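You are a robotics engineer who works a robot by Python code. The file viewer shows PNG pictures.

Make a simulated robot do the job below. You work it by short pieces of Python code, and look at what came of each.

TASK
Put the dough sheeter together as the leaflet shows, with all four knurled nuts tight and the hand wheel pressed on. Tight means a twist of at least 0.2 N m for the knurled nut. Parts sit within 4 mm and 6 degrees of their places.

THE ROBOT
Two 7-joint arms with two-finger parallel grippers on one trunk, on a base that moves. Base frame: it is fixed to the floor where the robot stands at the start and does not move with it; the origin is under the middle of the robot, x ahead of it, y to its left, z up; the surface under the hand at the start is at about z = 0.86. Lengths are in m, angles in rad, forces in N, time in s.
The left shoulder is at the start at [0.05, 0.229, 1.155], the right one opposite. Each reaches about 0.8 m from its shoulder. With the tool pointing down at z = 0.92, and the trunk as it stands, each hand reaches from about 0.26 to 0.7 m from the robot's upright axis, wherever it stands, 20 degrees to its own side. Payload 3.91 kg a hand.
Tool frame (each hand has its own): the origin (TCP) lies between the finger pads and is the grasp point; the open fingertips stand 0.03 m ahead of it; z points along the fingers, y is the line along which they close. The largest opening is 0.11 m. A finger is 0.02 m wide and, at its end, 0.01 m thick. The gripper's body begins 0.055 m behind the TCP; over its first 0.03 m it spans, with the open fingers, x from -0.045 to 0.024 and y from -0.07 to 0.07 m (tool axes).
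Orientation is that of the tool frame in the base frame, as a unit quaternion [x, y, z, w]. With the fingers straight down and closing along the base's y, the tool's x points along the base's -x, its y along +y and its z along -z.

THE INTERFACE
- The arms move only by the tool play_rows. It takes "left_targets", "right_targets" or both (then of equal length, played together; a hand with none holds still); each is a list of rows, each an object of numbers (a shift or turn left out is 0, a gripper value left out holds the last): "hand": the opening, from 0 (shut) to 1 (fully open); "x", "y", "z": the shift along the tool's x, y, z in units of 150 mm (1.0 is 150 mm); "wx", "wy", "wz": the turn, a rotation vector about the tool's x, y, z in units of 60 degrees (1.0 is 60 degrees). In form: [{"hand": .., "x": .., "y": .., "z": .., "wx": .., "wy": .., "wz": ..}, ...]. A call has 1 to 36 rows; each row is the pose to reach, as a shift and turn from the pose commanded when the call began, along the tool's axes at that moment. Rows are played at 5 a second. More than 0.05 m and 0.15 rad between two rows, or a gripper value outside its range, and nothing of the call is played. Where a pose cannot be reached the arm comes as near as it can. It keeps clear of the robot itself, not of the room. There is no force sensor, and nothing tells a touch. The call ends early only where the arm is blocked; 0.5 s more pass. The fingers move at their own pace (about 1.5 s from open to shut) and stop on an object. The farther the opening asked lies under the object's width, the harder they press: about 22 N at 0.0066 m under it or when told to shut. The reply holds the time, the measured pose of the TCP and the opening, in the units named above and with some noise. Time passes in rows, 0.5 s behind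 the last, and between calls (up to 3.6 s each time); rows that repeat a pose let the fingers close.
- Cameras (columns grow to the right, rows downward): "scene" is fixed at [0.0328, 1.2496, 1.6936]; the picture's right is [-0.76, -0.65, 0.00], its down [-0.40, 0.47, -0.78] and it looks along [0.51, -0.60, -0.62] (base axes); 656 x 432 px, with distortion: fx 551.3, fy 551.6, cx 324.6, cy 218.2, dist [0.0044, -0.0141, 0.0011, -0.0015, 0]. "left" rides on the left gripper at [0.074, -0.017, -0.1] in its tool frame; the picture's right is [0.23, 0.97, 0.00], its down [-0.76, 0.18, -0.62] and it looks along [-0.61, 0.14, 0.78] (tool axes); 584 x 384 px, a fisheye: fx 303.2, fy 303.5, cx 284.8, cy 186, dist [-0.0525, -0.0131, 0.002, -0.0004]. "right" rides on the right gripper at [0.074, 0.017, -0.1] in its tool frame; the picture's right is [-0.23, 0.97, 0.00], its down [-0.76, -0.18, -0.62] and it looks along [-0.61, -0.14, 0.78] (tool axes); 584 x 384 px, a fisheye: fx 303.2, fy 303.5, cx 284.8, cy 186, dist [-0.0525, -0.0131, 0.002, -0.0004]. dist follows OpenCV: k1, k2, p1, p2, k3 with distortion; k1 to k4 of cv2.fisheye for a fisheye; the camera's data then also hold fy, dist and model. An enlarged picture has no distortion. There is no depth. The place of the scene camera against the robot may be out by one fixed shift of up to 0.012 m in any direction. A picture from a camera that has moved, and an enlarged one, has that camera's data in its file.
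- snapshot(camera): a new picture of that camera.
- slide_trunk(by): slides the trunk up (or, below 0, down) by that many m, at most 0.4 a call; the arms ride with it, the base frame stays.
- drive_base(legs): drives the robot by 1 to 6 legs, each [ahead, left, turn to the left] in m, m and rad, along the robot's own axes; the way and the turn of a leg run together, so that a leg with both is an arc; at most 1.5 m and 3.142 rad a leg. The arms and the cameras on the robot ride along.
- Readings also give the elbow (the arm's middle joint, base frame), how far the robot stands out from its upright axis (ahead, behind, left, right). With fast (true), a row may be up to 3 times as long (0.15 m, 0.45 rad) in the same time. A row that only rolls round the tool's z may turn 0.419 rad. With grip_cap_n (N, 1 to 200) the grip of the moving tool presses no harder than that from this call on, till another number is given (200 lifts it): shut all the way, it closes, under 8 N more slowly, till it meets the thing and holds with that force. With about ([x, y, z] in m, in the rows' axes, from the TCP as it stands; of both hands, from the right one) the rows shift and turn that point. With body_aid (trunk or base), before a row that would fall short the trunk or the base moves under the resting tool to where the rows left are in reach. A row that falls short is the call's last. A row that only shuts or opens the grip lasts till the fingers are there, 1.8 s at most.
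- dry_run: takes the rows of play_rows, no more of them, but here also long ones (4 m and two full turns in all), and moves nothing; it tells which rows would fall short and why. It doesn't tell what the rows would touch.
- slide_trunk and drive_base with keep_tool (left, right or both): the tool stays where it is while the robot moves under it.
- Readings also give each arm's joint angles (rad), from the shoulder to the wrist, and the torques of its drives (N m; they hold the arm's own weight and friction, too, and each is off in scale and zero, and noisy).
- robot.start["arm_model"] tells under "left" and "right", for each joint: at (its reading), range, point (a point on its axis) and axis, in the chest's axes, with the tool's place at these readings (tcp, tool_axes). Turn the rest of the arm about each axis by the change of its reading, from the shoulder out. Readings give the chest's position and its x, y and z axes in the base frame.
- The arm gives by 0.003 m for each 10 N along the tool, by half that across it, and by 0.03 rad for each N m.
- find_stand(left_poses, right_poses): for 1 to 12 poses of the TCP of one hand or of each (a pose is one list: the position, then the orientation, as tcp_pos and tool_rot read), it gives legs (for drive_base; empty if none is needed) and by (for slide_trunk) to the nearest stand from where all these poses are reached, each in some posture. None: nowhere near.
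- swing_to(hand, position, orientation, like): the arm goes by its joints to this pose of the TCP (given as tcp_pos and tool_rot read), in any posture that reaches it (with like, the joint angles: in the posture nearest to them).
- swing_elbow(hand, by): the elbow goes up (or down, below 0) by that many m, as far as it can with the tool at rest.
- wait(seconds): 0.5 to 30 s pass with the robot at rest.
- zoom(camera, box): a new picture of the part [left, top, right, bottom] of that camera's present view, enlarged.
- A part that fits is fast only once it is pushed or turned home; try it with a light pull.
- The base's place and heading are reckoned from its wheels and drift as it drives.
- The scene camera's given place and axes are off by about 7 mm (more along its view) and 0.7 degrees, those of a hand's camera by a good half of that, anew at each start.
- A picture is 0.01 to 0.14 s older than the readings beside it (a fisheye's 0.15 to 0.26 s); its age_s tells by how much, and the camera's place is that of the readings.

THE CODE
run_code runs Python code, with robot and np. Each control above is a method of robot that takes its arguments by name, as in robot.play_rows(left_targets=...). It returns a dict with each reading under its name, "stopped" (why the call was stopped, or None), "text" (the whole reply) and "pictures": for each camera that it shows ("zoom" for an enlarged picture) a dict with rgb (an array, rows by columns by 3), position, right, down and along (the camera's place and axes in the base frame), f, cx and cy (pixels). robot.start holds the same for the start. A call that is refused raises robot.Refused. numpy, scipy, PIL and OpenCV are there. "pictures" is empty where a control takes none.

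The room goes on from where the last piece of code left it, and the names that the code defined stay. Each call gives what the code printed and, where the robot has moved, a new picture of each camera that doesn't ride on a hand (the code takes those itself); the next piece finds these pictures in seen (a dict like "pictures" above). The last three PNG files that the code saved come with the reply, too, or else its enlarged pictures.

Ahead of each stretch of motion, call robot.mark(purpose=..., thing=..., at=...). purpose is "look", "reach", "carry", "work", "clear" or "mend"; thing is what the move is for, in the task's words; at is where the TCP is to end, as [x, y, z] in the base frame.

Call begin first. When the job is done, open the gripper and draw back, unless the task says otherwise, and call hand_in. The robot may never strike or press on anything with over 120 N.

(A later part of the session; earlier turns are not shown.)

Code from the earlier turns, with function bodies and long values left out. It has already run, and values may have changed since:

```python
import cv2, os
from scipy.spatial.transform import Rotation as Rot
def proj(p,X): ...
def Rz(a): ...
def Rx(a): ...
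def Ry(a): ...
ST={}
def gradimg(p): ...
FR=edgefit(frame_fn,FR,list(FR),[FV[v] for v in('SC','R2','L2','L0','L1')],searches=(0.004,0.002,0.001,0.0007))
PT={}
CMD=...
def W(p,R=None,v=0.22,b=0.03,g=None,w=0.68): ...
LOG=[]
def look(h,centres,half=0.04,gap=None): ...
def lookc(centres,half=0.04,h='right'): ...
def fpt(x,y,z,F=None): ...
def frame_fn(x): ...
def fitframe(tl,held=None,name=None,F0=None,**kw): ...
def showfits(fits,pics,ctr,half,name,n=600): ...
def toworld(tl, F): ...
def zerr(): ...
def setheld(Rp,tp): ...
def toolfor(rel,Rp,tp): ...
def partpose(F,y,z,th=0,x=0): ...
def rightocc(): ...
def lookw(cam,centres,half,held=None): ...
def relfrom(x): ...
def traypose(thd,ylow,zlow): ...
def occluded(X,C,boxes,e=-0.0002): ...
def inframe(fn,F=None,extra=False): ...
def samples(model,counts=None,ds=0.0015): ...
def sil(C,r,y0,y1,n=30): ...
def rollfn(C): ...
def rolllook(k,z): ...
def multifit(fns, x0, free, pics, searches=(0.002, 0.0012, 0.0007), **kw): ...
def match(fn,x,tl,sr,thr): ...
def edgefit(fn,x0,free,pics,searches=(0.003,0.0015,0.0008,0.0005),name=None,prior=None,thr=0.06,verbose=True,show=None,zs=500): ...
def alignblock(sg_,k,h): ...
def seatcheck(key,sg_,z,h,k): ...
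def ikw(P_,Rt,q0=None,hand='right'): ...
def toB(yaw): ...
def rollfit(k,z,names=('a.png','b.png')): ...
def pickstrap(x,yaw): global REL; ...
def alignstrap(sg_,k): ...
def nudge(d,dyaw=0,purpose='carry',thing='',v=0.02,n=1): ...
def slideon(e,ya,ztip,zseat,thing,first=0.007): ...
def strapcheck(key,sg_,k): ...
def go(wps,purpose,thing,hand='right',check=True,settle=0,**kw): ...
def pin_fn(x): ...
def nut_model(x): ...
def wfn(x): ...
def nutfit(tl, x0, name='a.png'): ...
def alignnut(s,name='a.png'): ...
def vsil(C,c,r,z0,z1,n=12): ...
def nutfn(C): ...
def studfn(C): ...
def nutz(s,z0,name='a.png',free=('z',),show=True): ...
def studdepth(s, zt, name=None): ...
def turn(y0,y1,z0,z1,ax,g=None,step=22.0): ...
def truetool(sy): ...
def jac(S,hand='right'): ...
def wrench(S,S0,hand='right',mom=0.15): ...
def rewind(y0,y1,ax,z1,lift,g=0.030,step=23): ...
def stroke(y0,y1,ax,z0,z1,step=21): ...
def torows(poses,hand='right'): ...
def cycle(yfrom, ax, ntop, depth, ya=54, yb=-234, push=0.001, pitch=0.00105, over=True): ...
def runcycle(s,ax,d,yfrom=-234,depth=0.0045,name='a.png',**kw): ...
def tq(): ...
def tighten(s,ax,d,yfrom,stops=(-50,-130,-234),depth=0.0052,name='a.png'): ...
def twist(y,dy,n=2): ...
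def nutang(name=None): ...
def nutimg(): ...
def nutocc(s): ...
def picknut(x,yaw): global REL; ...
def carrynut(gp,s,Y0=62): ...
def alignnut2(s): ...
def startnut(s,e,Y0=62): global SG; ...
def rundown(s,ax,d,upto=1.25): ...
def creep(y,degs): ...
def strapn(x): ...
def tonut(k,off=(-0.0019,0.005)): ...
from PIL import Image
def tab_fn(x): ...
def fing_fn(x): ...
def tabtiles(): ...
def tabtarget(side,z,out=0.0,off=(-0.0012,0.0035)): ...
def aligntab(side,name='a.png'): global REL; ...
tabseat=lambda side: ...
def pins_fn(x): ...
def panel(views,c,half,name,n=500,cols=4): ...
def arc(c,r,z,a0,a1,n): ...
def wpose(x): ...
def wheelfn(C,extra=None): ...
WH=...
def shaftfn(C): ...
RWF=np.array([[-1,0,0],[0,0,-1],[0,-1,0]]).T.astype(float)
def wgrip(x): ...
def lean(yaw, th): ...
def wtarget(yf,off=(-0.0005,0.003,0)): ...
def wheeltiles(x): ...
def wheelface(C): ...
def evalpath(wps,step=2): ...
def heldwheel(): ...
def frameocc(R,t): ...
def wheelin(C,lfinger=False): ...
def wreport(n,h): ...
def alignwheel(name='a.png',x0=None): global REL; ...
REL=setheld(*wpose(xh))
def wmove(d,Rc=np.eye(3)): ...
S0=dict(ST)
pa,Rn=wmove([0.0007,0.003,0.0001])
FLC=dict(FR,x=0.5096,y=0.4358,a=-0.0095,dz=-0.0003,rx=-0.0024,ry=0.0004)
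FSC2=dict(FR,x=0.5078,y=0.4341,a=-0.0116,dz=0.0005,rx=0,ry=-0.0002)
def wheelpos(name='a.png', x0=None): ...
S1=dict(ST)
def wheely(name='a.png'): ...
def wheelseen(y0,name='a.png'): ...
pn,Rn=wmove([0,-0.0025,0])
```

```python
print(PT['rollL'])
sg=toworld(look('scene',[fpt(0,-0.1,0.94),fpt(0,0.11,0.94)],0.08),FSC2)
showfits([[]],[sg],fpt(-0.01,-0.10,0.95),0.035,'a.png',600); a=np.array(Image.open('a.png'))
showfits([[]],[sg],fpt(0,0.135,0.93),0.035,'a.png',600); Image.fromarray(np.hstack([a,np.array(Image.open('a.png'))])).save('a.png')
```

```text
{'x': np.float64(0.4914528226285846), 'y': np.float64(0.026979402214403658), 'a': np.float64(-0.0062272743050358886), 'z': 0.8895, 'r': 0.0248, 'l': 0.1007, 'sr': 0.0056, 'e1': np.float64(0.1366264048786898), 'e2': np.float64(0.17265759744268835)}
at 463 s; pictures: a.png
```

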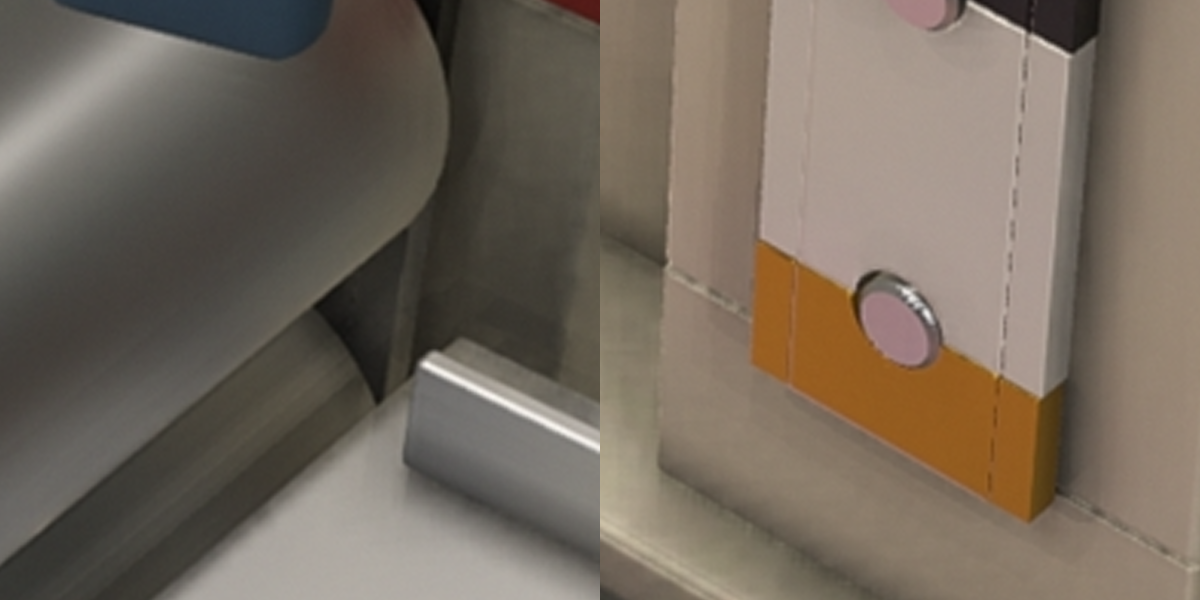

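```python
def shafty(name=None,r=0.0048):
    sg=toworld(look('scene',[fpt(0,0.135,0.93)],0.07),FSC2)
    def f(x): return dict(boxes=[],circles=[((0,0,0),x['r'],1)]),Rz(FR['a']),fpt(x['x'],x['y'],0.9262)
    gx,gy=gradimg(sg[0]); th=np.linspace(0,2*np.pi,60,endpoint=False); best=[]
    for y in np.arange(0.133,0.141,0.0001):
        for dx in(-0.0004,-0.0002,0,0.0002,0.0004):
            c=fpt(dx,y,0.9262); X=c+r*np.c_[np.cos(th),0*th,np.sin(th)]; uv=proj(sg[0],X); n=uv-proj(sg[0],c); n/=np.linalg.norm(n,axis=1)[:,None]
            U,V_=uv[:,:1].astype(np.float32),uv[:,1:].astype(np.float32)
            best.append((np.sqrt(np.linalg.norm(cv2.remap(gx,U,V_,cv2.INTER_LINEAR)[:,0]*n[:,:1]+cv2.remap(gy,U,V_,cv2.INTER_LINEAR)[:,0]*n[:,1:],axis=1)).mean(),y,dx))
    s_,y,dx=max(best); print('left shaft end y %.1f (nominal 136.6) dx %.1f score %.2f'%(y*1e3,dx*1e3,s_))
    if name: showfits([(f,dict(x=dx,y=y,r=r))],[sg],fpt(0,0.135,0.926),0.016,name,450)
    return y
ys=shafty('a.png')
```

```text
left shaft end y 136.2 (nominal 136.6) dx -0.2 score 1.09
at 463 s; pictures: a.png
```

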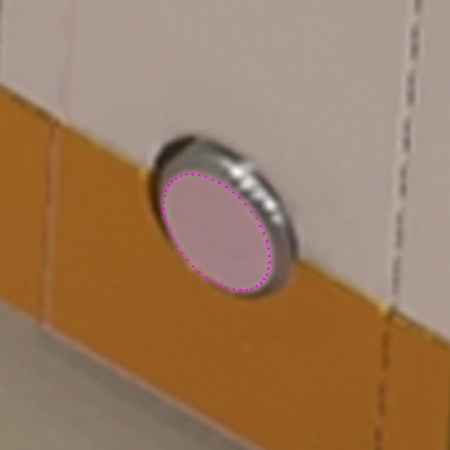

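```python
pb,_=wmove([0,-0.0155,0])
go([W(pb,v=0.03)],'mend','hand wheel')
x0=heldwheel(); tl=wheeltiles(x0); f=wheelface(tl[0]['position'])
xh=edgefit(f,x0,['x','y','z','rx','rz'],[tl],searches=(0.002,0.0012,0.0008,0.0005,0.0003),thr=0.02,verbose=False)
sh=np.array([(xh[k]-x0[k])*1e3 for k in('x','y','z','rx','rz')]); print('shift in hand mm',np.round(sh,1))
assert abs(sh[0])<0.6 and abs(sh[2])<0.7
pa,_=wmove([0,0.006,0]); pc,_=wmove([0,0.020,0])
go([W(pa,v=0.015,b=0),W(pc,v=0.025)],'work','hand wheel'); S1=dict(ST)
out=wheelseen(-0.156,'b.png'); shafty()
assert abs(ST['right_tcp_pos'][1]-CMD['right'][0][1])<0.0025
pn,_=wmove([0,0.0115,0])
go([W(pn,v=0.014)],'work','hand wheel',settle=1)
print('wrench',np.round(wrench(ST,S1),2))
out=wheelseen(-0.151,'a.png'); shafty('b.png')
```

```text
t 464.2 tcp [0.4646 0.1989 0.9265] err mm [ 0.1 -0.5 -1. ] mrad [-1.9  2.6  1.8] gap 0.0174 q [0.586, 1.337, -1.496, 2.073, -0.075, 0.319, -2.389] tau [6.15, 6.37, 4.4, 4.79, 0.44, 0.85, -0.18] cz 1.2617 stopped None
shift in hand mm [  0.4   0.5  -1.9 -37.6 -23.4]
Traceback (most recent call last):
  File "code182", line 7, in <module>
    assert abs(sh[0])<0.6 and abs(sh[2])<0.7
           ^^^^^^^^^^^^^^^^^^^^^^^^^^^^^^^^^
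AssertionError
at 464 s; pictures: scene, 1569_zoom.png, 1570_zoom.png, 1571_zoom.png
```

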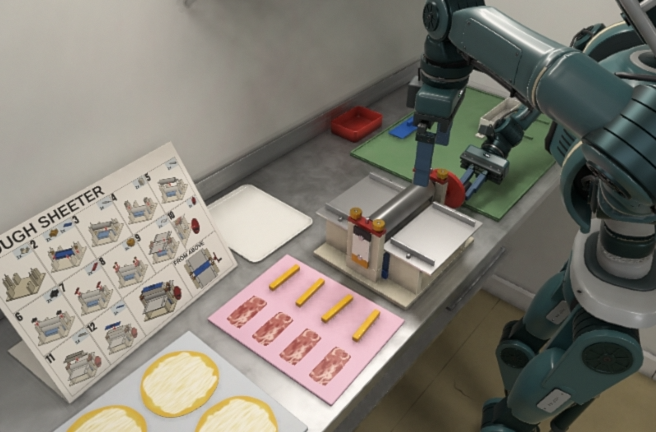

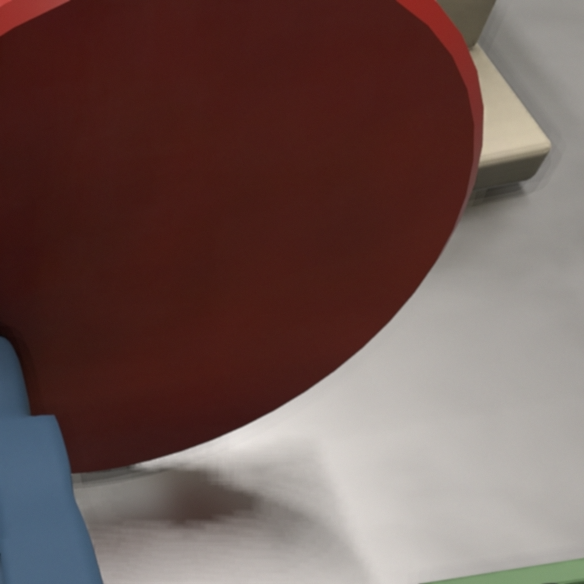

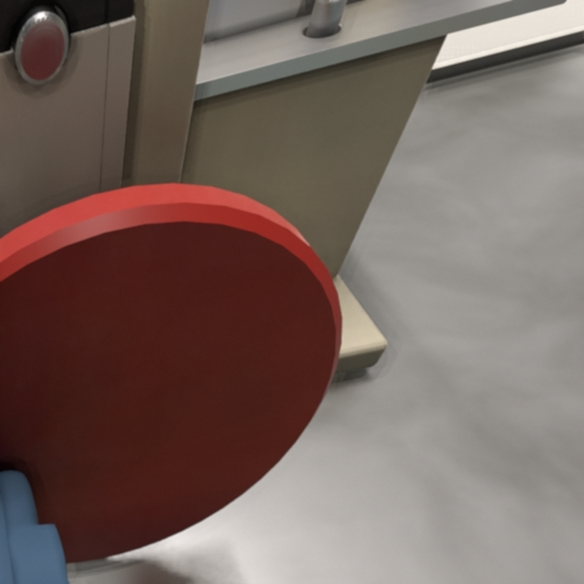

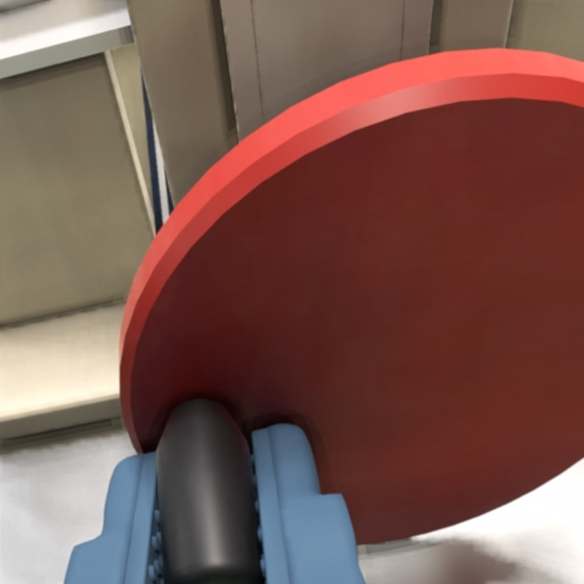

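```python
def inhandwheel():
    x0=heldwheel(); tl=wheeltiles(x0); f=wheelface(tl[0]['position']); c=[]
    for dz in(0,-0.001,-0.002,-0.003,-0.004):
        for rx in(0,-0.025):
            k=edgefit(f,dict(x0,z=x0['z']+dz,rx=rx),['x','y','z','rx','rz'],[tl],searches=(0.0015,0.001,0.0006,0.0003),thr=0.02,verbose=False)
            c.append((sum(len(m[1]) for m in match(f,k,tl,0.0002,0.03)[1]),k))
    n,xh=max(c,key=lambda a:a[0]); print([a[0] for a in c],'shift in hand mm',np.round([(xh[k]-x0[k])*1e3 for k in('x','y','z','rx','rz')],1))
    return xh,tl,f
xh,tl,f=inhandwheel()
showfits([(f,xh)],[tl],wpose(xh)[1]+[0,-0.03,0],0.075,'b.png',800)
REL_old=REL; REL=setheld(*wpose(xh))
h,e=wheelpos()
```

```text
[84, 87, 94, 83, 98, 98, 176, 176, 176, 176] shift in hand mm [ -0.2  -0.2  -5.2 -46.1   0.1]
{'x': 0.5078, 'y': 0.4342, 'a': -0.0115, 'dz': 0.0005, 'rx': -0.0, 'ry': -0.0004} n 833 med mm 0.26
{'x': 0.5082, 'y': 0.4357, 'a': -0.0109, 'dz': -0.001, 'rx': -0.0026, 'ry': 0.0008} n 604 med mm 0.14
[167, 168, 170, 87]
wheel hub face in frame mm [  -3.9 -169.7    3.6] axis tilt mrad (x,z) [ -3.6 -41. ]
at 464 s; pictures: b.png, a.png
```

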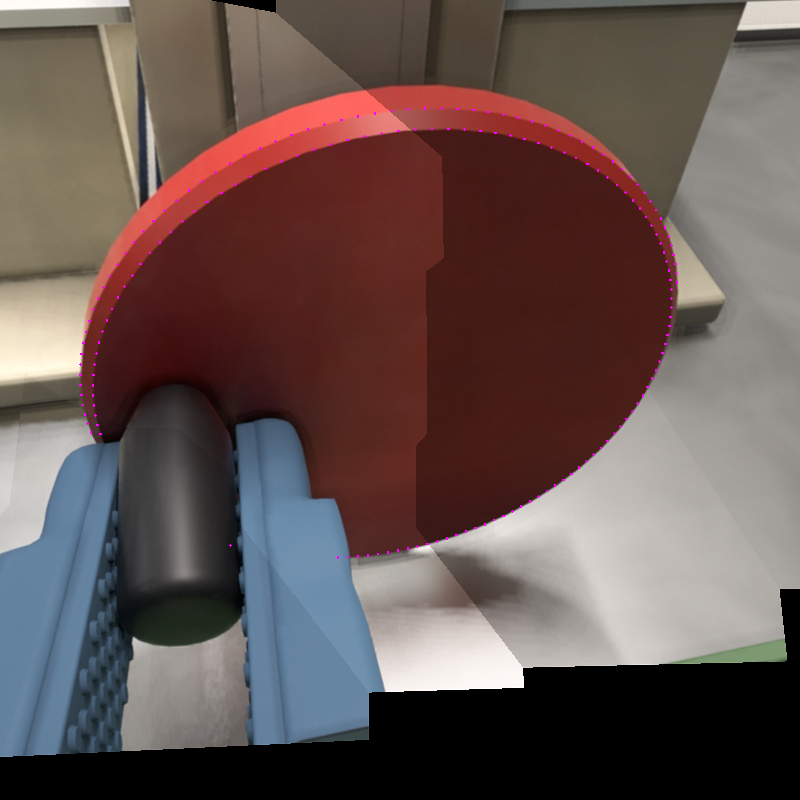

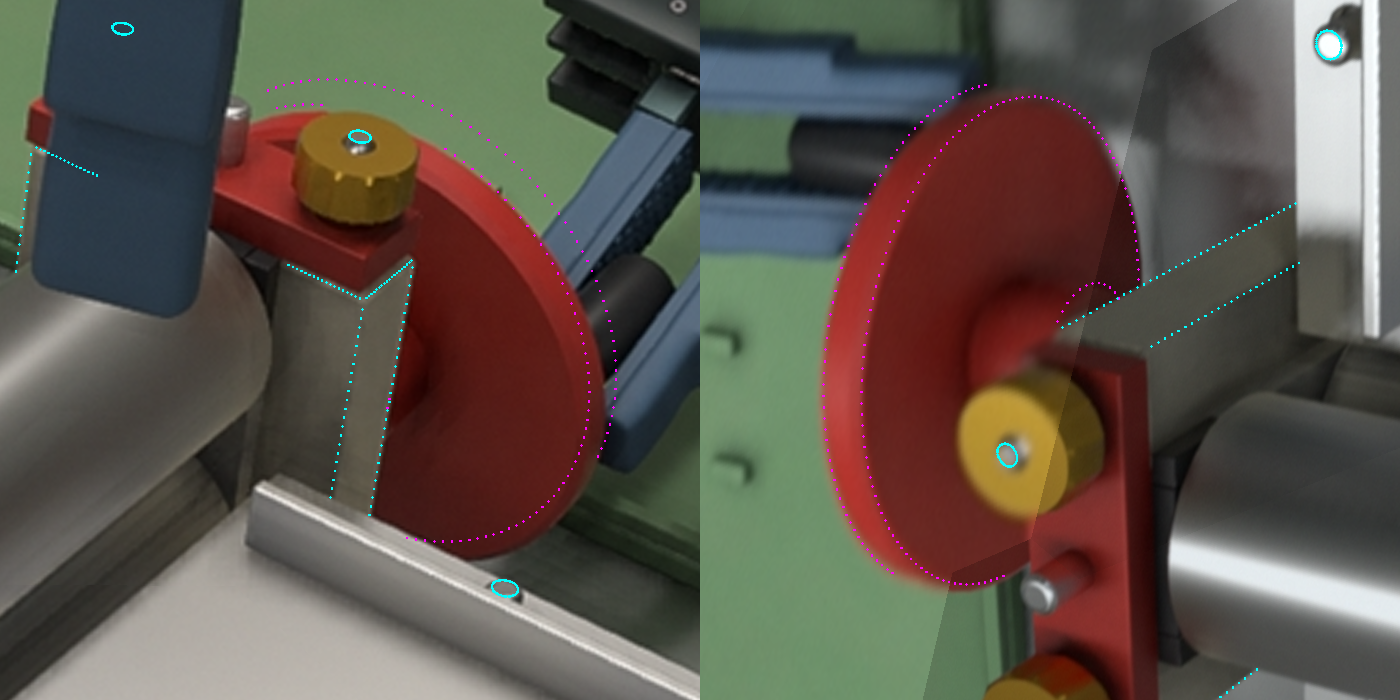

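```python
pn,Rn=wmove([0.0002,-0.0005,0.0052],Ry(-0.05)@Rx(0.044))
go([W(pn,Rn,v=0.02,w=0.15)],'mend','hand wheel',settle=1)
def align3(name='a.png'):
    global REL
    xh,tl,f=inhandwheel(); REL=setheld(*wpose(xh)); x0=heldwheel(); x0=dict(x0,y=x0['y']-0.0045,x=x0['x']+0.0003); c=wpose(x0)[1]; wreport('by the arm',x0)
    sg=look('scene',[fpt(0,-0.12,0.95),fpt(0,0.06,0.95)],0.13); lg=look('left',[c+[0,-0.02,0],fpt(0.09,0.09,0.96),fpt(0.09,-0.09,0.96),fpt(-0.08,0.09,0.94),fpt(-0.08,-0.09,0.94),fpt(0,0.1185,1.0),fpt(0,-0.1185,1.0)],0.07)
    for p in sg+lg: p['occ']=rightocc()
    Fs=fitframe(sg,F0=FSC2,searches=(0.002,0.0015,0.0008,0.0006)); Fl=fitframe(lg,F0=FLC,searches=(0.003,0.002,0.0015,0.0008,0.0006))
    sg=toworld(sg,Fs); lg=toworld(lg,Fl); fs=[wheelin(sg[0]['position']),wheelin(lg[0]['position'])]
    h=edgefit(fs,x0,['x','y','z'],[sg,lg],searches=(0.002,0.0015,0.001,0.0006),thr=0.02); e,az=wreport('two cameras',h)
    h2=edgefit(fs,x0,['x','y'],[sg,lg],searches=(0.002,0.0015,0.001,0.0006),thr=0.02); wreport('two cameras, z by the arm',h2)
    showfits([[(fs[0],h),(frame_fn,FR)],[(fs[1],h),(frame_fn,FR)]],[sg,lg],wpose(h)[1]+[0,-0.01,0],0.075,name,700); return x0,h
x0,h=align3()
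print('old line',CMD['right'][0]+CMD['right'][1]@REL[1], pb+LOG[-2][1][1]@REL_old[1])
```

```text
t 465.3 tcp [0.4643 0.2003 0.928 ] err mm [-0.3  1.6  0.2] mrad [-4.6  1.2 -3.5] gap 0.0174 q [0.48, 1.33, -1.405, 2.063, 0.021, 0.346, -2.55] tau [5.7, 7.17, 4.56, 4.9, 0.51, 1.15, -0.22] cz 1.2617 stopped None
[89, 94, 91, 98, 120, 94, 125, 134, 62, 173] shift in hand mm [  0.6  -0.8  -5.  -62.6 -14.3]
by the arm hub face in frame mm [   0.  -176.5   -4. ] axis tilt mrad (x,z) [ 12.8 -56.7]
{'x': 0.5078, 'y': 0.4342, 'a': -0.0115, 'dz': 0.0005, 'rx': -0.0001, 'ry': -0.0004} n 830 med mm 0.25
{'x': 0.5081, 'y': 0.4358, 'a': -0.011, 'dz': -0.0011, 'rx': -0.0026, 'ry': 0.0009} n 606 med mm 0.14
{'x': 0.505, 'y': 0.2597, 'z': 0.923} n 221 med mm 0.19
two cameras hub face in frame mm [  -1.1 -174.2   -3.2] axis tilt mrad (x,z) [ 12.8 -56.7]
{'x': 0.5054, 'y': 0.259} n 221 med mm 0.23
two cameras, z by the arm hub face in frame mm [  -0.7 -174.9   -4. ] axis tilt mrad (x,z) [ 12.8 -56.7]
old line [0.5058 0.2619 0.9222] [0.5052 0.2634 0.9273]
at 465 s; pictures: scene, a.png
```

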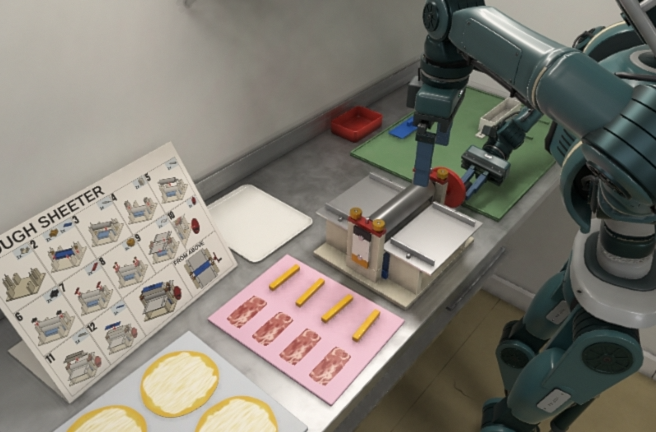

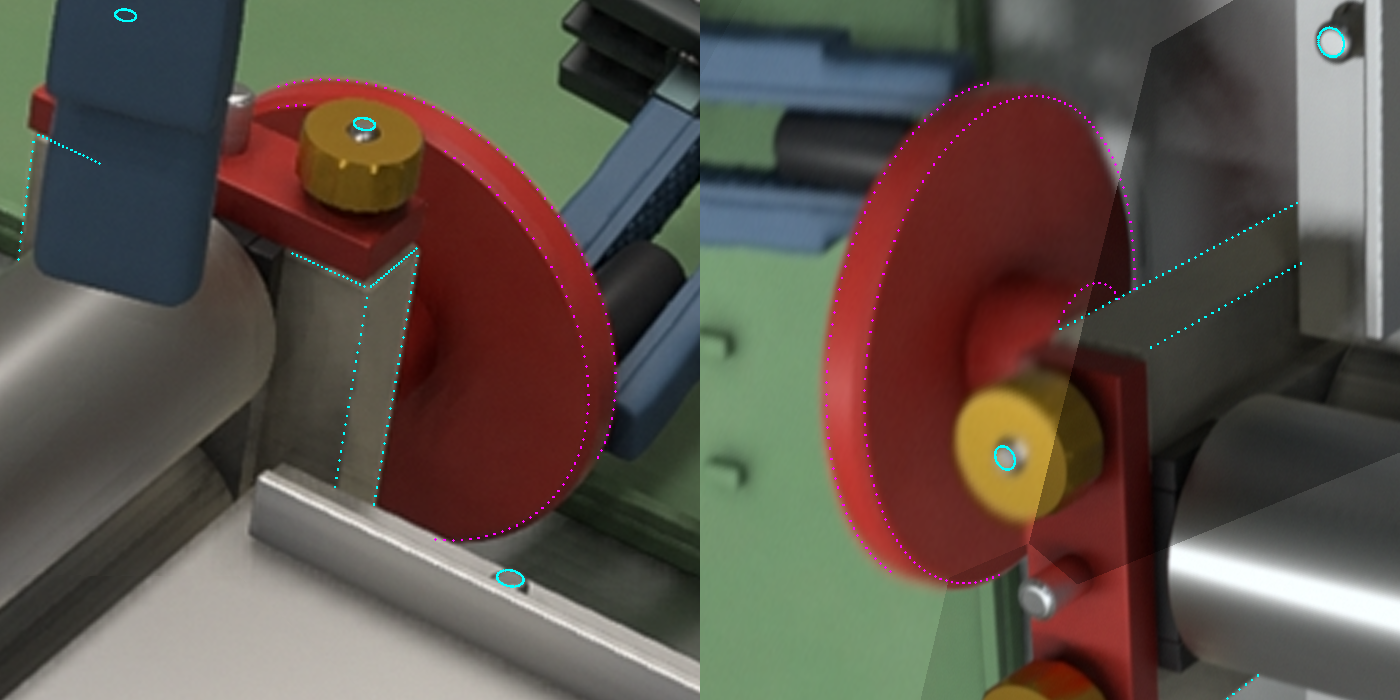

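```python
pb,_=wmove([0,-0.003,0]); pn,Rn=wmove([0.0006,-0.003,0.0037],Rz(0.012)@Rx(0.056))
go([W(pb,v=0.012,b=0.0005),W(pn,Rn,v=0.01,w=0.09)],'mend','hand wheel',settle=1)
x0,h=align3()
print('TCP',CMD['right'][0],'tool pitch below level deg',np.degrees(np.arcsin(-CMD['right'][1][2,2])))
```

```text
t 466.7 tcp [0.4651 0.195  0.9276] err mm [-0.8  0.  -0.4] mrad [-4.1 -2.3 -6.6] gap 0.0174 q [0.426, 1.323, -1.361, 2.021, 0.075, 0.431, -2.62] tau [6.42, 7.88, 4.07, 4.91, 0.4, 1.14, -0.15] cz 1.2618 stopped None
[173, 173, 173, 173, 85, 173, 87, 87, 89, 77] shift in hand mm [ 0.2 -0.1  0.2  0.4 -4.2]
by the arm hub face in frame mm [   0.9 -179.6   -0.1] axis tilt mrad (x,z) [ 4.9 -0.3]
{'x': 0.5078, 'y': 0.4343, 'a': -0.0115, 'dz': 0.0006, 'rx': -0.0001, 'ry': -0.0003} n 831 med mm 0.25
{'x': 0.5081, 'y': 0.4358, 'a': -0.0108, 'dz': -0.0011, 'rx': -0.0025, 'ry': 0.0007} n 603 med mm 0.15
{'x': 0.5064, 'y': 0.2549, 'z': 0.9254} n 267 med mm 0.20
two cameras hub face in frame mm [   0.4 -179.    -0.8] axis tilt mrad (x,z) [ 4.9 -0.3]
{'x': 0.5061, 'y': 0.2554} n 269 med mm 0.20
two cameras, z by the arm hub face in frame mm [   0.  -178.4   -0.1] axis tilt mrad (x,z) [ 4.9 -0.3]
TCP [0.4659 0.195  0.928 ] tool pitch below level deg 17.332715403208443
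at 467 s; pictures: scene, a.png
```

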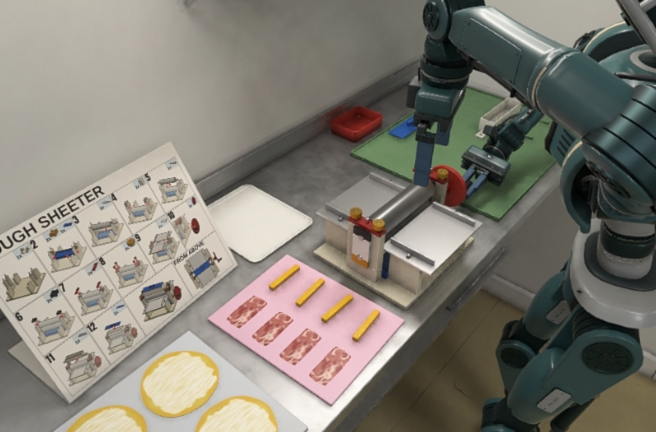

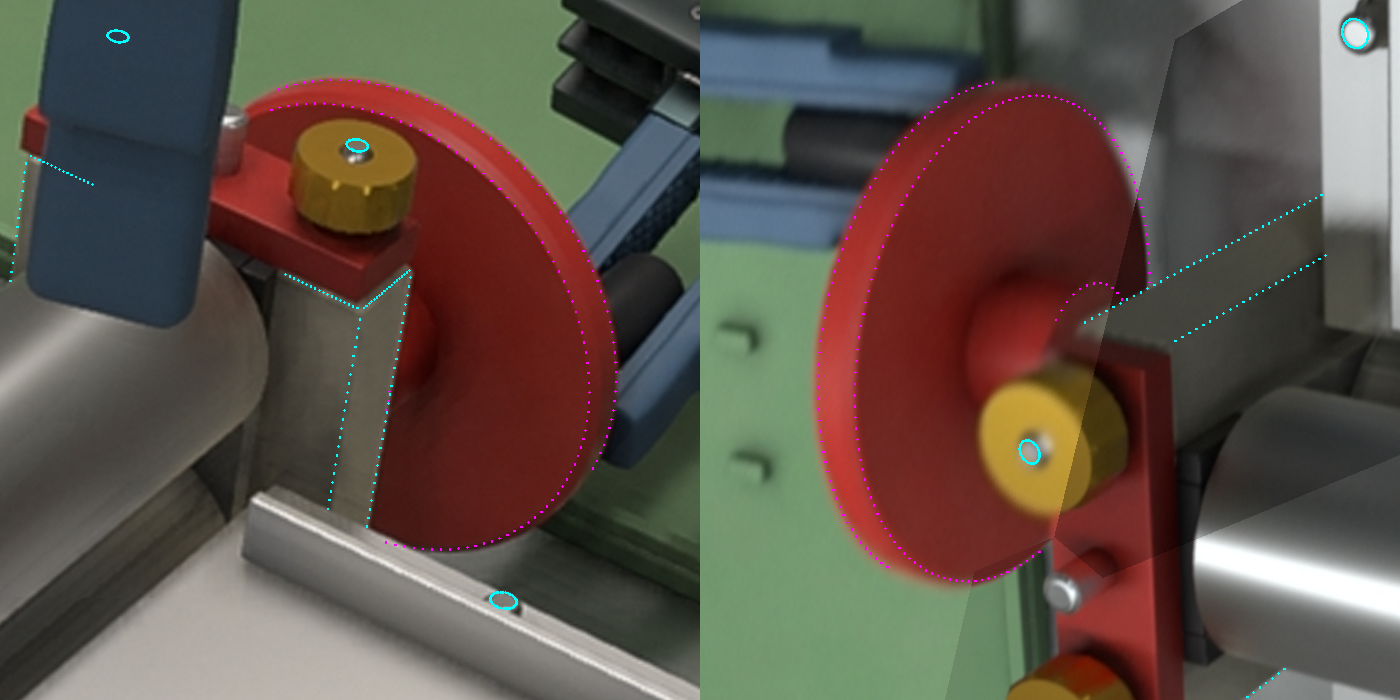

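```python
pa,_=wmove([-0.0007,0.0025,0.0008]); pm,_=wmove([-0.0007,0.0115,0.0008])
go([W(pa,v=0.015,b=0.001),W(pm,v=0.018)],'work','hand wheel')
xh,tl,f=inhandwheel(); x0=heldwheel()
ok=abs(xh['z']-x0['z'])<0.001 and abs(xh['y']-x0['y'])<0.001 and ST['right_tcp_pos'][1]-CMD['right'][0][1]>-0.0018
print(ok)
if ok:
    pc,_=wmove([0,0.0105,0]); go([W(pc,v=0.025)],'work','hand wheel'); S1=dict(ST)
    out=wheelseen(-0.156,'a.png'); shafty()
else: showfits([(f,xh)],[tl],wpose(xh)[1]+[0,-0.03,0],0.075,'a.png',800)
```

```text
t 467.8 tcp [0.4649 0.2077 0.9297] err mm [-0.4  1.2  0.9] mrad [-2.1 -4.3 -6.2] gap 0.0174 q [0.438, 1.295, -1.363, 2.03, 0.063, 0.398, -2.604] tau [6.2, 6.99, 3.84, 3.88, 0.37, 0.95, -0.07] cz 1.2618 stopped None
[170, 170, 170, 170, 89, 170, 93, 84, 82, 77] shift in hand mm [-0.1  0.   0.2  1.7  2.4]
True
t 469.1 tcp [0.4651 0.2191 0.9285] err mm [-0.4  2.1 -0.3] mrad [-5.4 -2.9 -3.5] gap 0.0174 q [0.452, 1.269, -1.368, 2.037, 0.047, 0.363, -2.587] tau [6.26, 6.43, 3.84, 4.73, 0.38, 0.93, -0.14] cz 1.2617 stopped None
{'x': 0.5078, 'y': 0.4342, 'a': -0.0115, 'dz': 0.0005, 'rx': -0.0, 'ry': -0.0004} n 836 med mm 0.26
{'x': 0.5079, 'y': 0.4357, 'a': -0.011, 'dz': -0.001, 'rx': -0.0026, 'ry': 0.0007} n 603 med mm 0.15
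hub face y in frame mm (scene, left) [np.float64(-157.6), np.float64(-157.5)]
left shaft end y 136.4 (nominal 136.6) dx -0.2 score 1.06
at 469 s; pictures: scene, a.png
```

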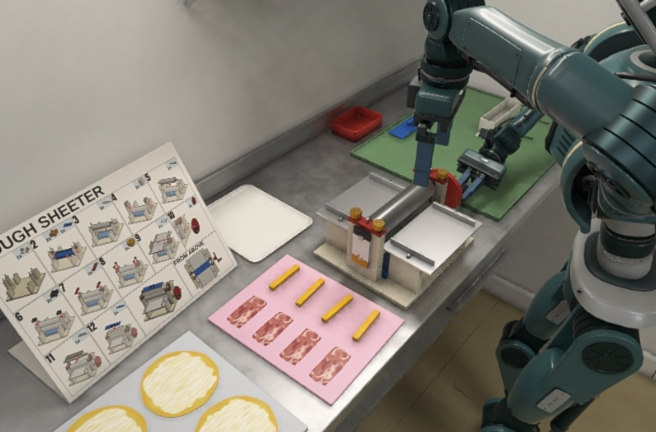

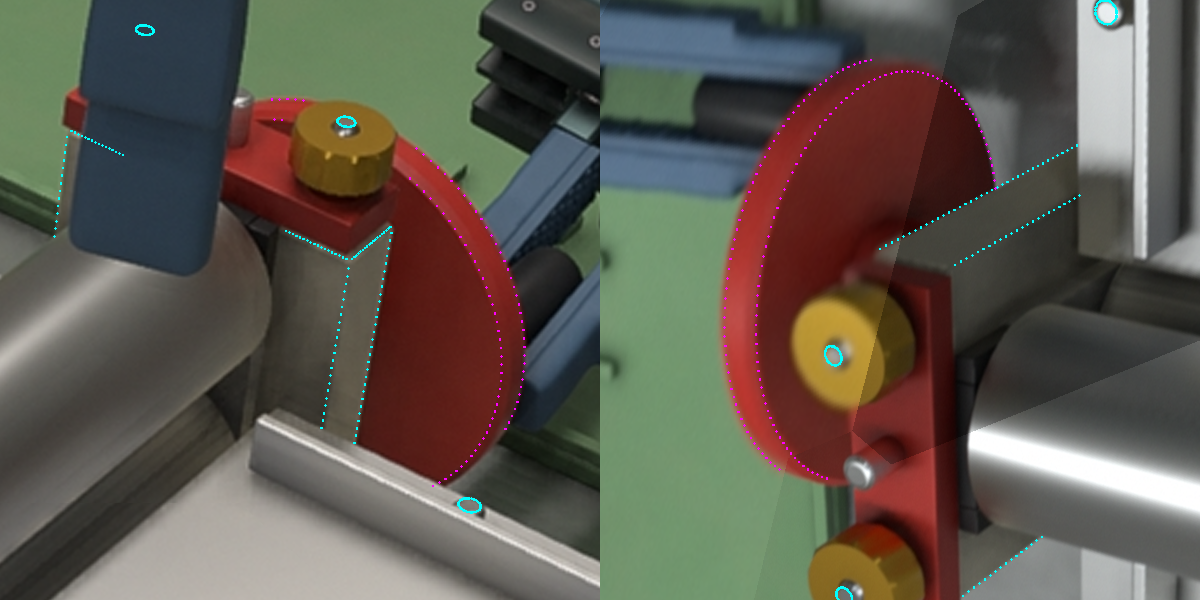

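```python
pn,_=wmove([0,0.0128,0])
go([W(pn,v=0.014)],'work','hand wheel',settle=1)
print('wrench',np.round(wrench(ST,S1),2))
out=wheelseen(-0.151,'a.png'); shafty('b.png'); xh,tl,f=inhandwheel()
```

```text
t 470.3 tcp [0.4652 0.2235 0.9299] err mm [-0.4 -6.3  1.1] mrad [-3.5 -6.6 -0.8] gap 0.0174 q [0.459, 1.25, -1.368, 2.037, 0.037, 0.344, -2.576] tau [6.65, 3.0, 4.82, 5.65, 0.66, 0.59, -0.06] cz 1.2614 stopped None
wrench [ 1.59 10.6  -2.85 -0.   -0.06 -0.46]
{'x': 0.5078, 'y': 0.4342, 'a': -0.0116, 'dz': 0.0005, 'rx': -0.0001, 'ry': -0.0004} n 837 med mm 0.23
{'x': 0.508, 'y': 0.4348, 'a': -0.01, 'dz': -0.0005, 'rx': -0.0027, 'ry': 0.0005} n 626 med mm 0.16
hub face y in frame mm (scene, left) [np.float64(-151.2), np.float64(-151.5)]
left shaft end y 139.5 (nominal 136.6) dx 0.4 score 0.81
[171, 171, 171, 171, 86, 136, 78, 71, 46, 79] shift in hand mm [-0.4  0.2  0.4  1.   6.9]
at 470 s; pictures: scene, a.png, b.png
```

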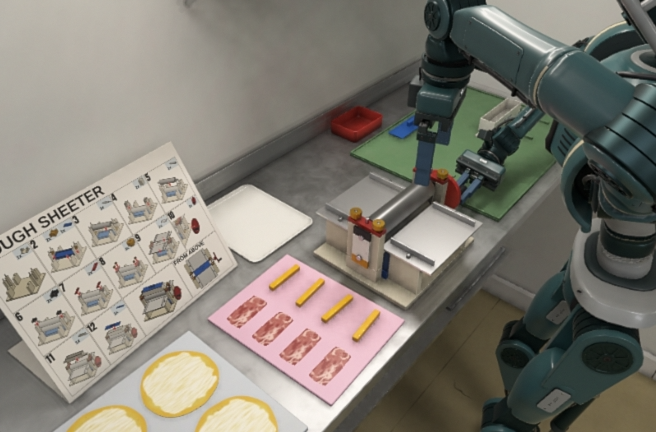

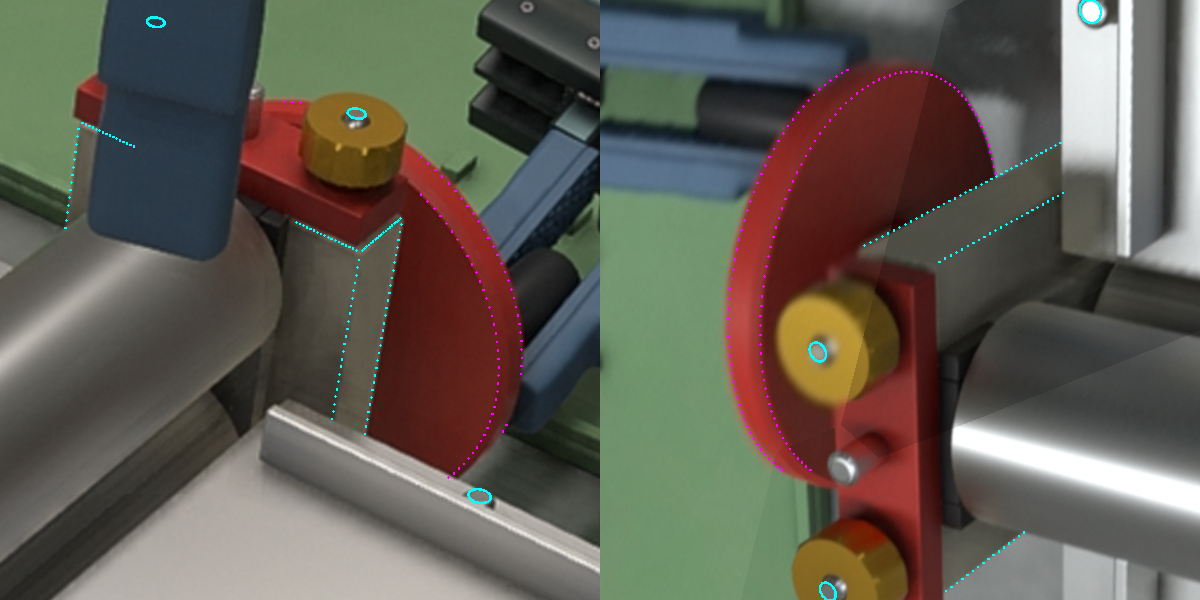

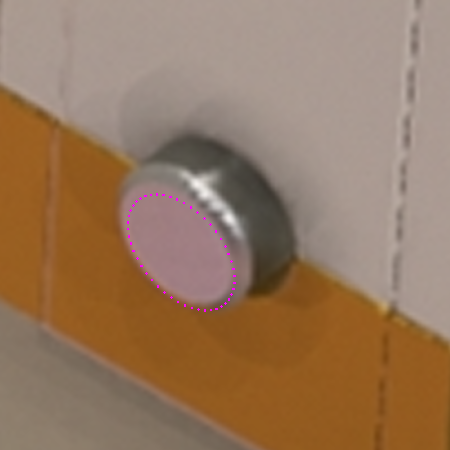

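```python
pn,_=wmove([0,0.005,0])
go([W(pn,v=0.010)],'work','hand wheel',settle=2)
print('wrench',np.round(wrench(ST,S1),2))
out=wheelseen(-0.151,'a.png'); shafty('b.png'); xh,tl,f=inhandwheel()
```

```text
t 471.4 tcp [0.4656 0.2253 0.9298] err mm [-0.1 -9.5  1. ] mrad [-1.5 -4.6 -1.1] gap 0.0174 q [0.466, 1.246, -1.374, 2.037, 0.03, 0.339, -2.567] tau [8.06, -0.77, 5.5, 7.38, 0.81, 1.03, 0.04] cz 1.2622 stopped None
wrench [ 2.74 20.32 -3.24  0.02  0.09 -0.29]
{'x': 0.5078, 'y': 0.4342, 'a': -0.0116, 'dz': 0.0005, 'rx': -0.0001, 'ry': -0.0004} n 831 med mm 0.26
{'x': 0.5078, 'y': 0.4356, 'a': -0.0102, 'dz': -0.0004, 'rx': -0.0027, 'ry': 0.0004} n 607 med mm 0.16
hub face y in frame mm (scene, left) [np.float64(-151.6), np.float64(-151.5)]
left shaft end y 139.6 (nominal 136.6) dx 0.4 score 0.80
[173, 173, 173, 173, 89, 173, 90, 85, 80, 84] shift in hand mm [-0.3 -0.5  0.7  2.5  5.8]
at 471 s; pictures: scene, a.png, b.png
```

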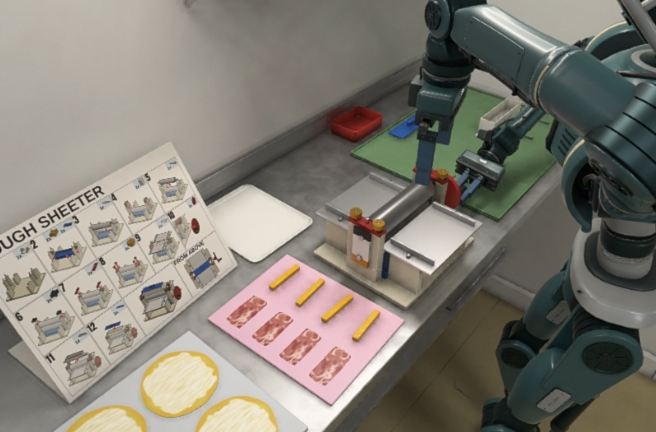

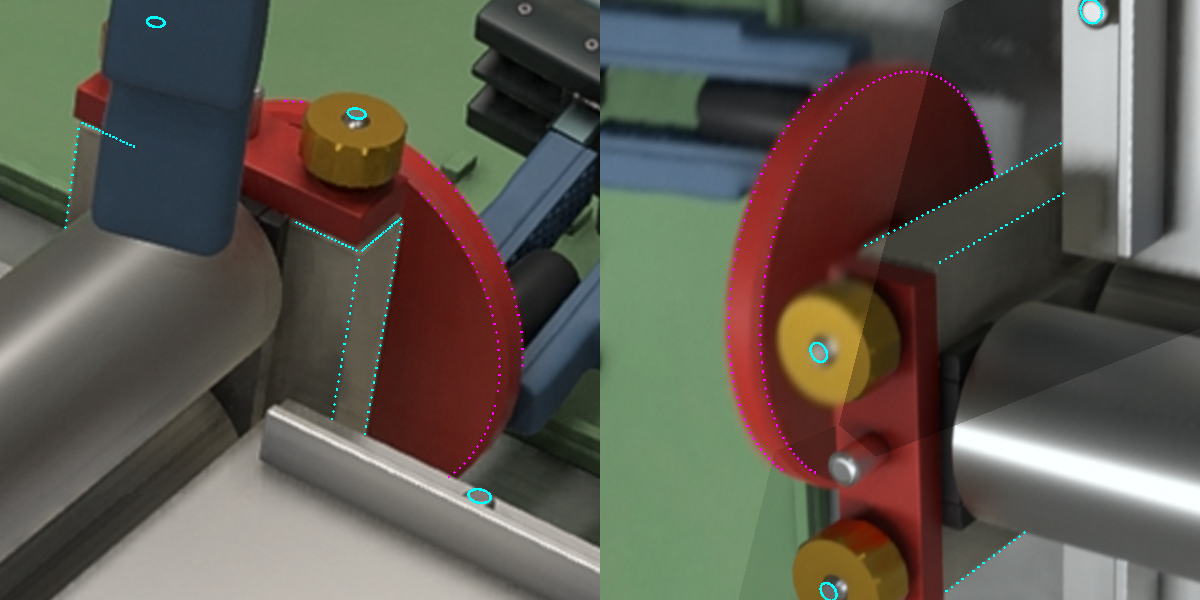

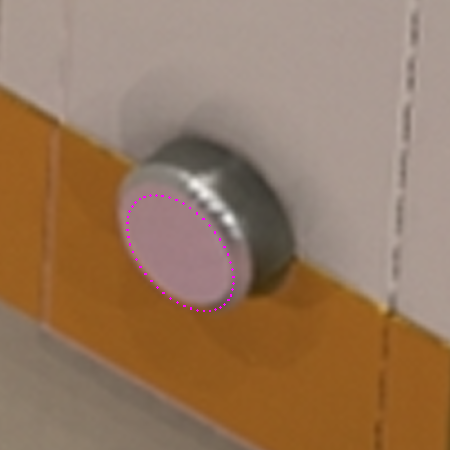

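```python
pn,_=wmove([0,0.005,0])
go([W(pn,v=0.010)],'work','hand wheel',settle=2)
print('wrench',np.round(wrench(ST,S1),2))
out=wheelseen(-0.1505,'a.png'); shafty('b.png'); xh,tl,f=inhandwheel()
```

```text
t 472.5 tcp [0.4656 0.2255 0.9297] err mm [ -0.1 -14.3   0.9] mrad [-2.4 -5.4  0.1] gap 0.0174 q [0.466, 1.243, -1.372, 2.035, 0.028, 0.339, -2.566] tau [8.28, -3.81, 6.11, 7.89, 0.85, 0.61, 0.0] cz 1.2626 stopped None
wrench [ 4.72 30.07 -7.19  0.    0.02 -0.41]
{'x': 0.5078, 'y': 0.4342, 'a': -0.0116, 'dz': 0.0005, 'rx': -0.0001, 'ry': -0.0003} n 836 med mm 0.26
{'x': 0.5074, 'y': 0.4367, 'a': -0.0111, 'dz': -0.0006, 'rx': -0.0022, 'ry': 0.0007} n 613 med mm 0.16
hub face y in frame mm (scene, left) [np.float64(-151.6), np.float64(-151.1)]
left shaft end y 139.7 (nominal 136.6) dx 0.4 score 0.79
[172, 172, 100, 172, 92, 97, 95, 78, 44, 78] shift in hand mm [-0.4 -0.5  0.8  1.8  6.6]
at 473 s; pictures: scene, a.png, b.png
```

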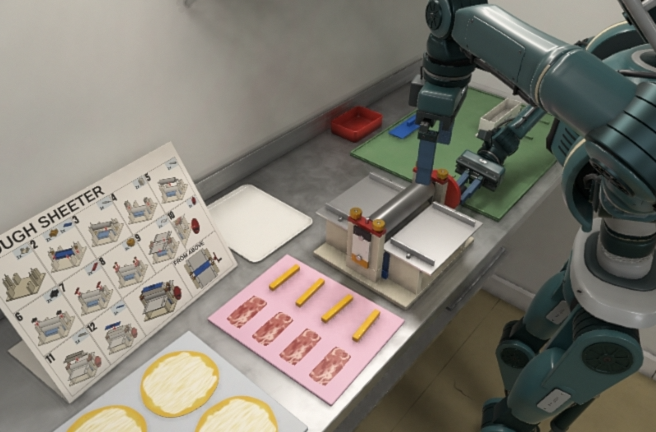

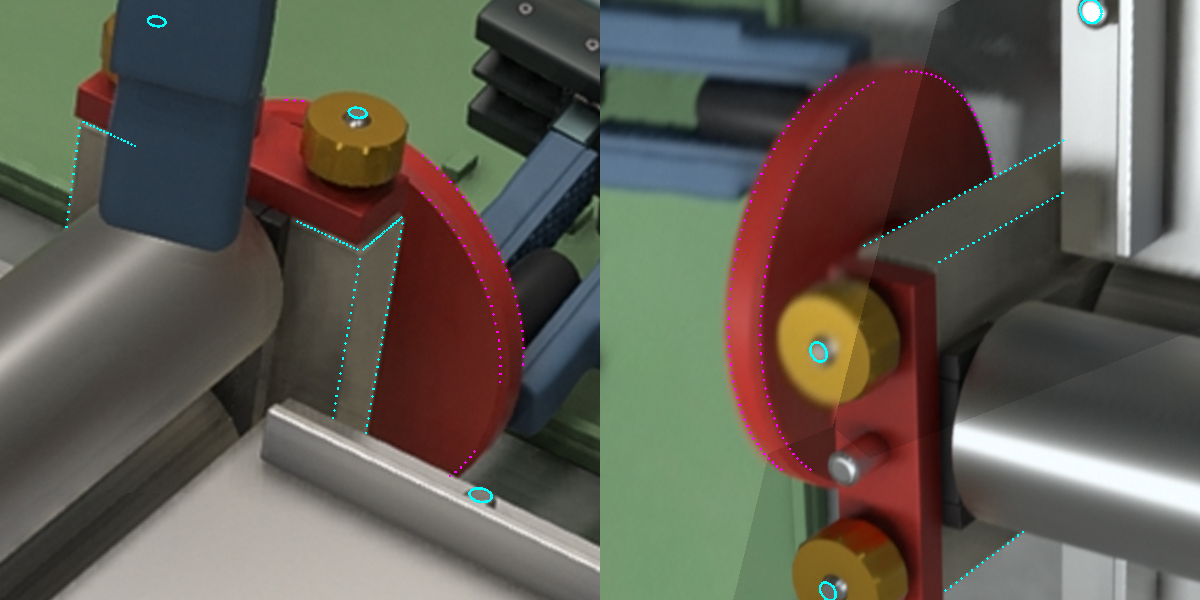

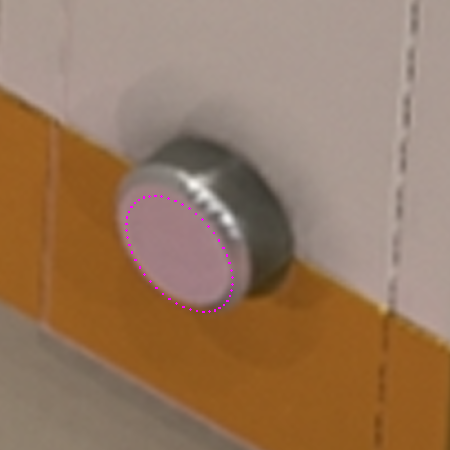

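```python
pn,_=wmove([0,-0.0205,0])
go([W(pn,v=0.02)],'work','hand wheel',settle=1)
print('wrench',np.round(wrench(ST,S1),2))
out=wheelseen(-0.153,'a.png'); shafty('b.png'); xh,tl,f=inhandwheel()
```

```text
t 474.1 tcp [0.4645 0.2227 0.9286] err mm [-1.   3.4 -0.2] mrad [ 1.6  2.4 -1. ] gap 0.0174 q [0.452, 1.257, -1.363, 2.033, 0.028, 0.36, -2.562] tau [5.62, 8.24, 3.7, 3.68, 0.32, 1.01, -0.12] cz 1.2621 stopped None
wrench [-0.21 -5.77  1.13  0.05  0.08  0.19]
{'x': 0.5078, 'y': 0.4343, 'a': -0.0119, 'dz': 0.0006, 'rx': 0.0, 'ry': -0.0003} n 820 med mm 0.16
{'x': 0.5082, 'y': 0.4354, 'a': -0.0125, 'dz': -0.0001, 'rx': -0.0036, 'ry': 0.0007} n 595 med mm 0.16
hub face y in frame mm (scene, left) [np.float64(-153.8), np.float64(-152.3)]
left shaft end y 136.7 (nominal 136.6) dx 0.4 score 1.01
[172, 172, 172, 172, 95, 172, 83, 80, 80, 85] shift in hand mm [-0.4 -0.5  0.6  3.4  5.9]
at 474 s; pictures: scene, a.png, b.png
```

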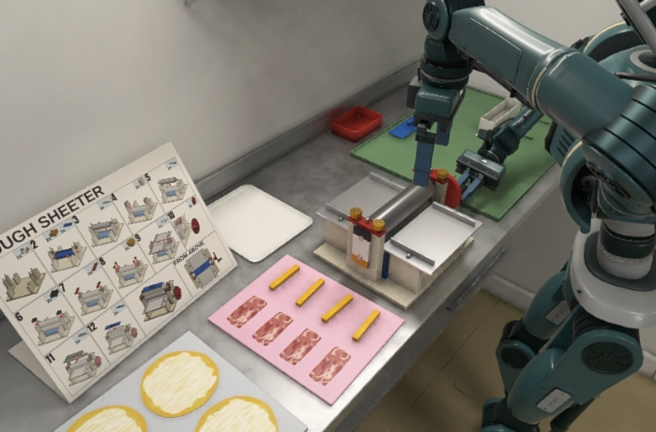

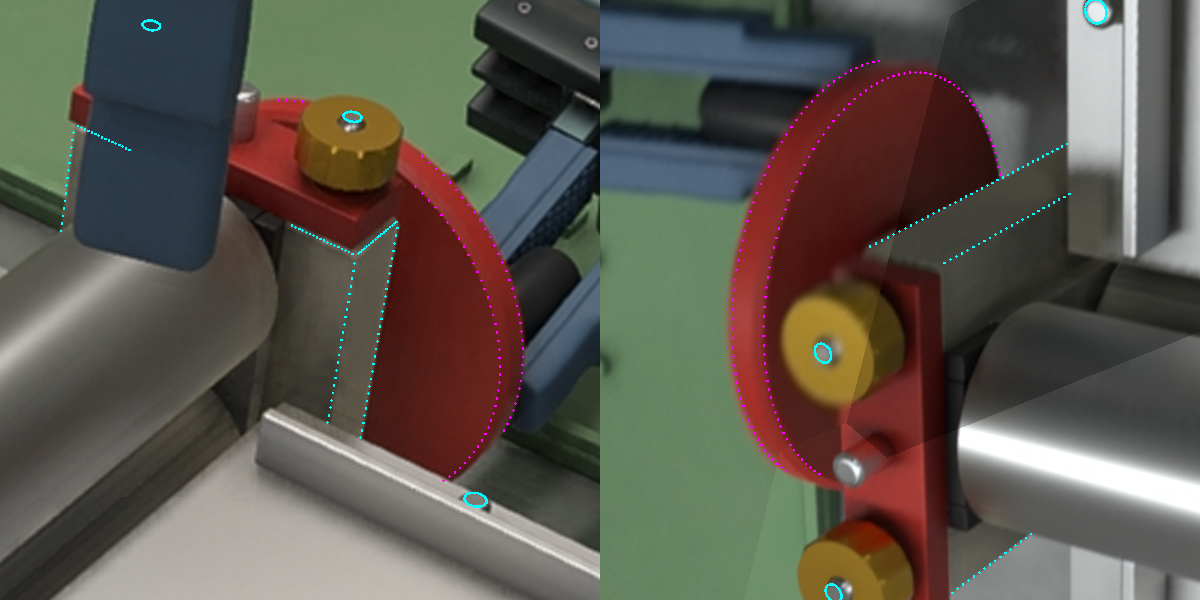

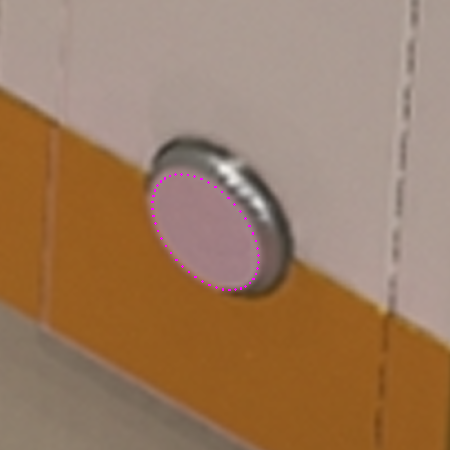

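```python
Rw,t=wpose(xh); az=Rw[:,2]; Rn=Rz(FR['a'])@RWF; Rn=Rot.from_rotvec(np.cross(Rn[:,2],az)).as_matrix()@Rn
xa=dict(xh,R0=Rn,rx=0,ry=0,rz=0,a=0,handle=True)
def tipfn(x):
    R,t=wpose(x); return dict(boxes=[],circles=[((x['ko'],0,x['kz']),0.0068,2)]),R,t
tt=[{k:v for k,v in p.items() if k!='occ'} for p in lookc([t+Rn@[0.04,0,0.06]],0.03)]
xb=edgefit(tipfn,xa,['a'],[tt],searches=(0.003,0.002,0.001),thr=0.01)
print('spin deg',np.degrees(xb['a']))
sg=toworld(look('scene',[fpt(-0.04,-0.2,0.926)],0.07),FSC2); c=fpt(0,-0.154,0.9262)
def hsil(C):
    def f(x):
        R,t=wpose(x); c=R.T@(C-t); return dict(boxes=[],circles=[((x['ko'],0,x['kz']-0.002),0.009,2)],lines=vsil(c,(x['ko'],0),0.009,0.04,0.068)),R,t
    return f
showfits([[(tipfn,xa),(tipfn,xb)]],[tt],t+Rn@[0.04,0,0.06],0.025,'a.png',500); a=np.array(Image.open('a.png'))
showfits([[(hsil(sg[0]['position']),dict(WH,x=c[0],y=c[1],z=c[2],a=0,R0=Rz(FR['a'])@RWF))]],[sg],fpt(-0.04,-0.2,0.926),0.035,'a.png',500); Image.fromarray(np.hstack([a,np.array(Image.open('a.png'))])).save('a.png')
```

```text
{'a': -0.0963} n 48 med mm 0.22
spin deg -5.518776712613768
at 474 s; pictures: a.png
```

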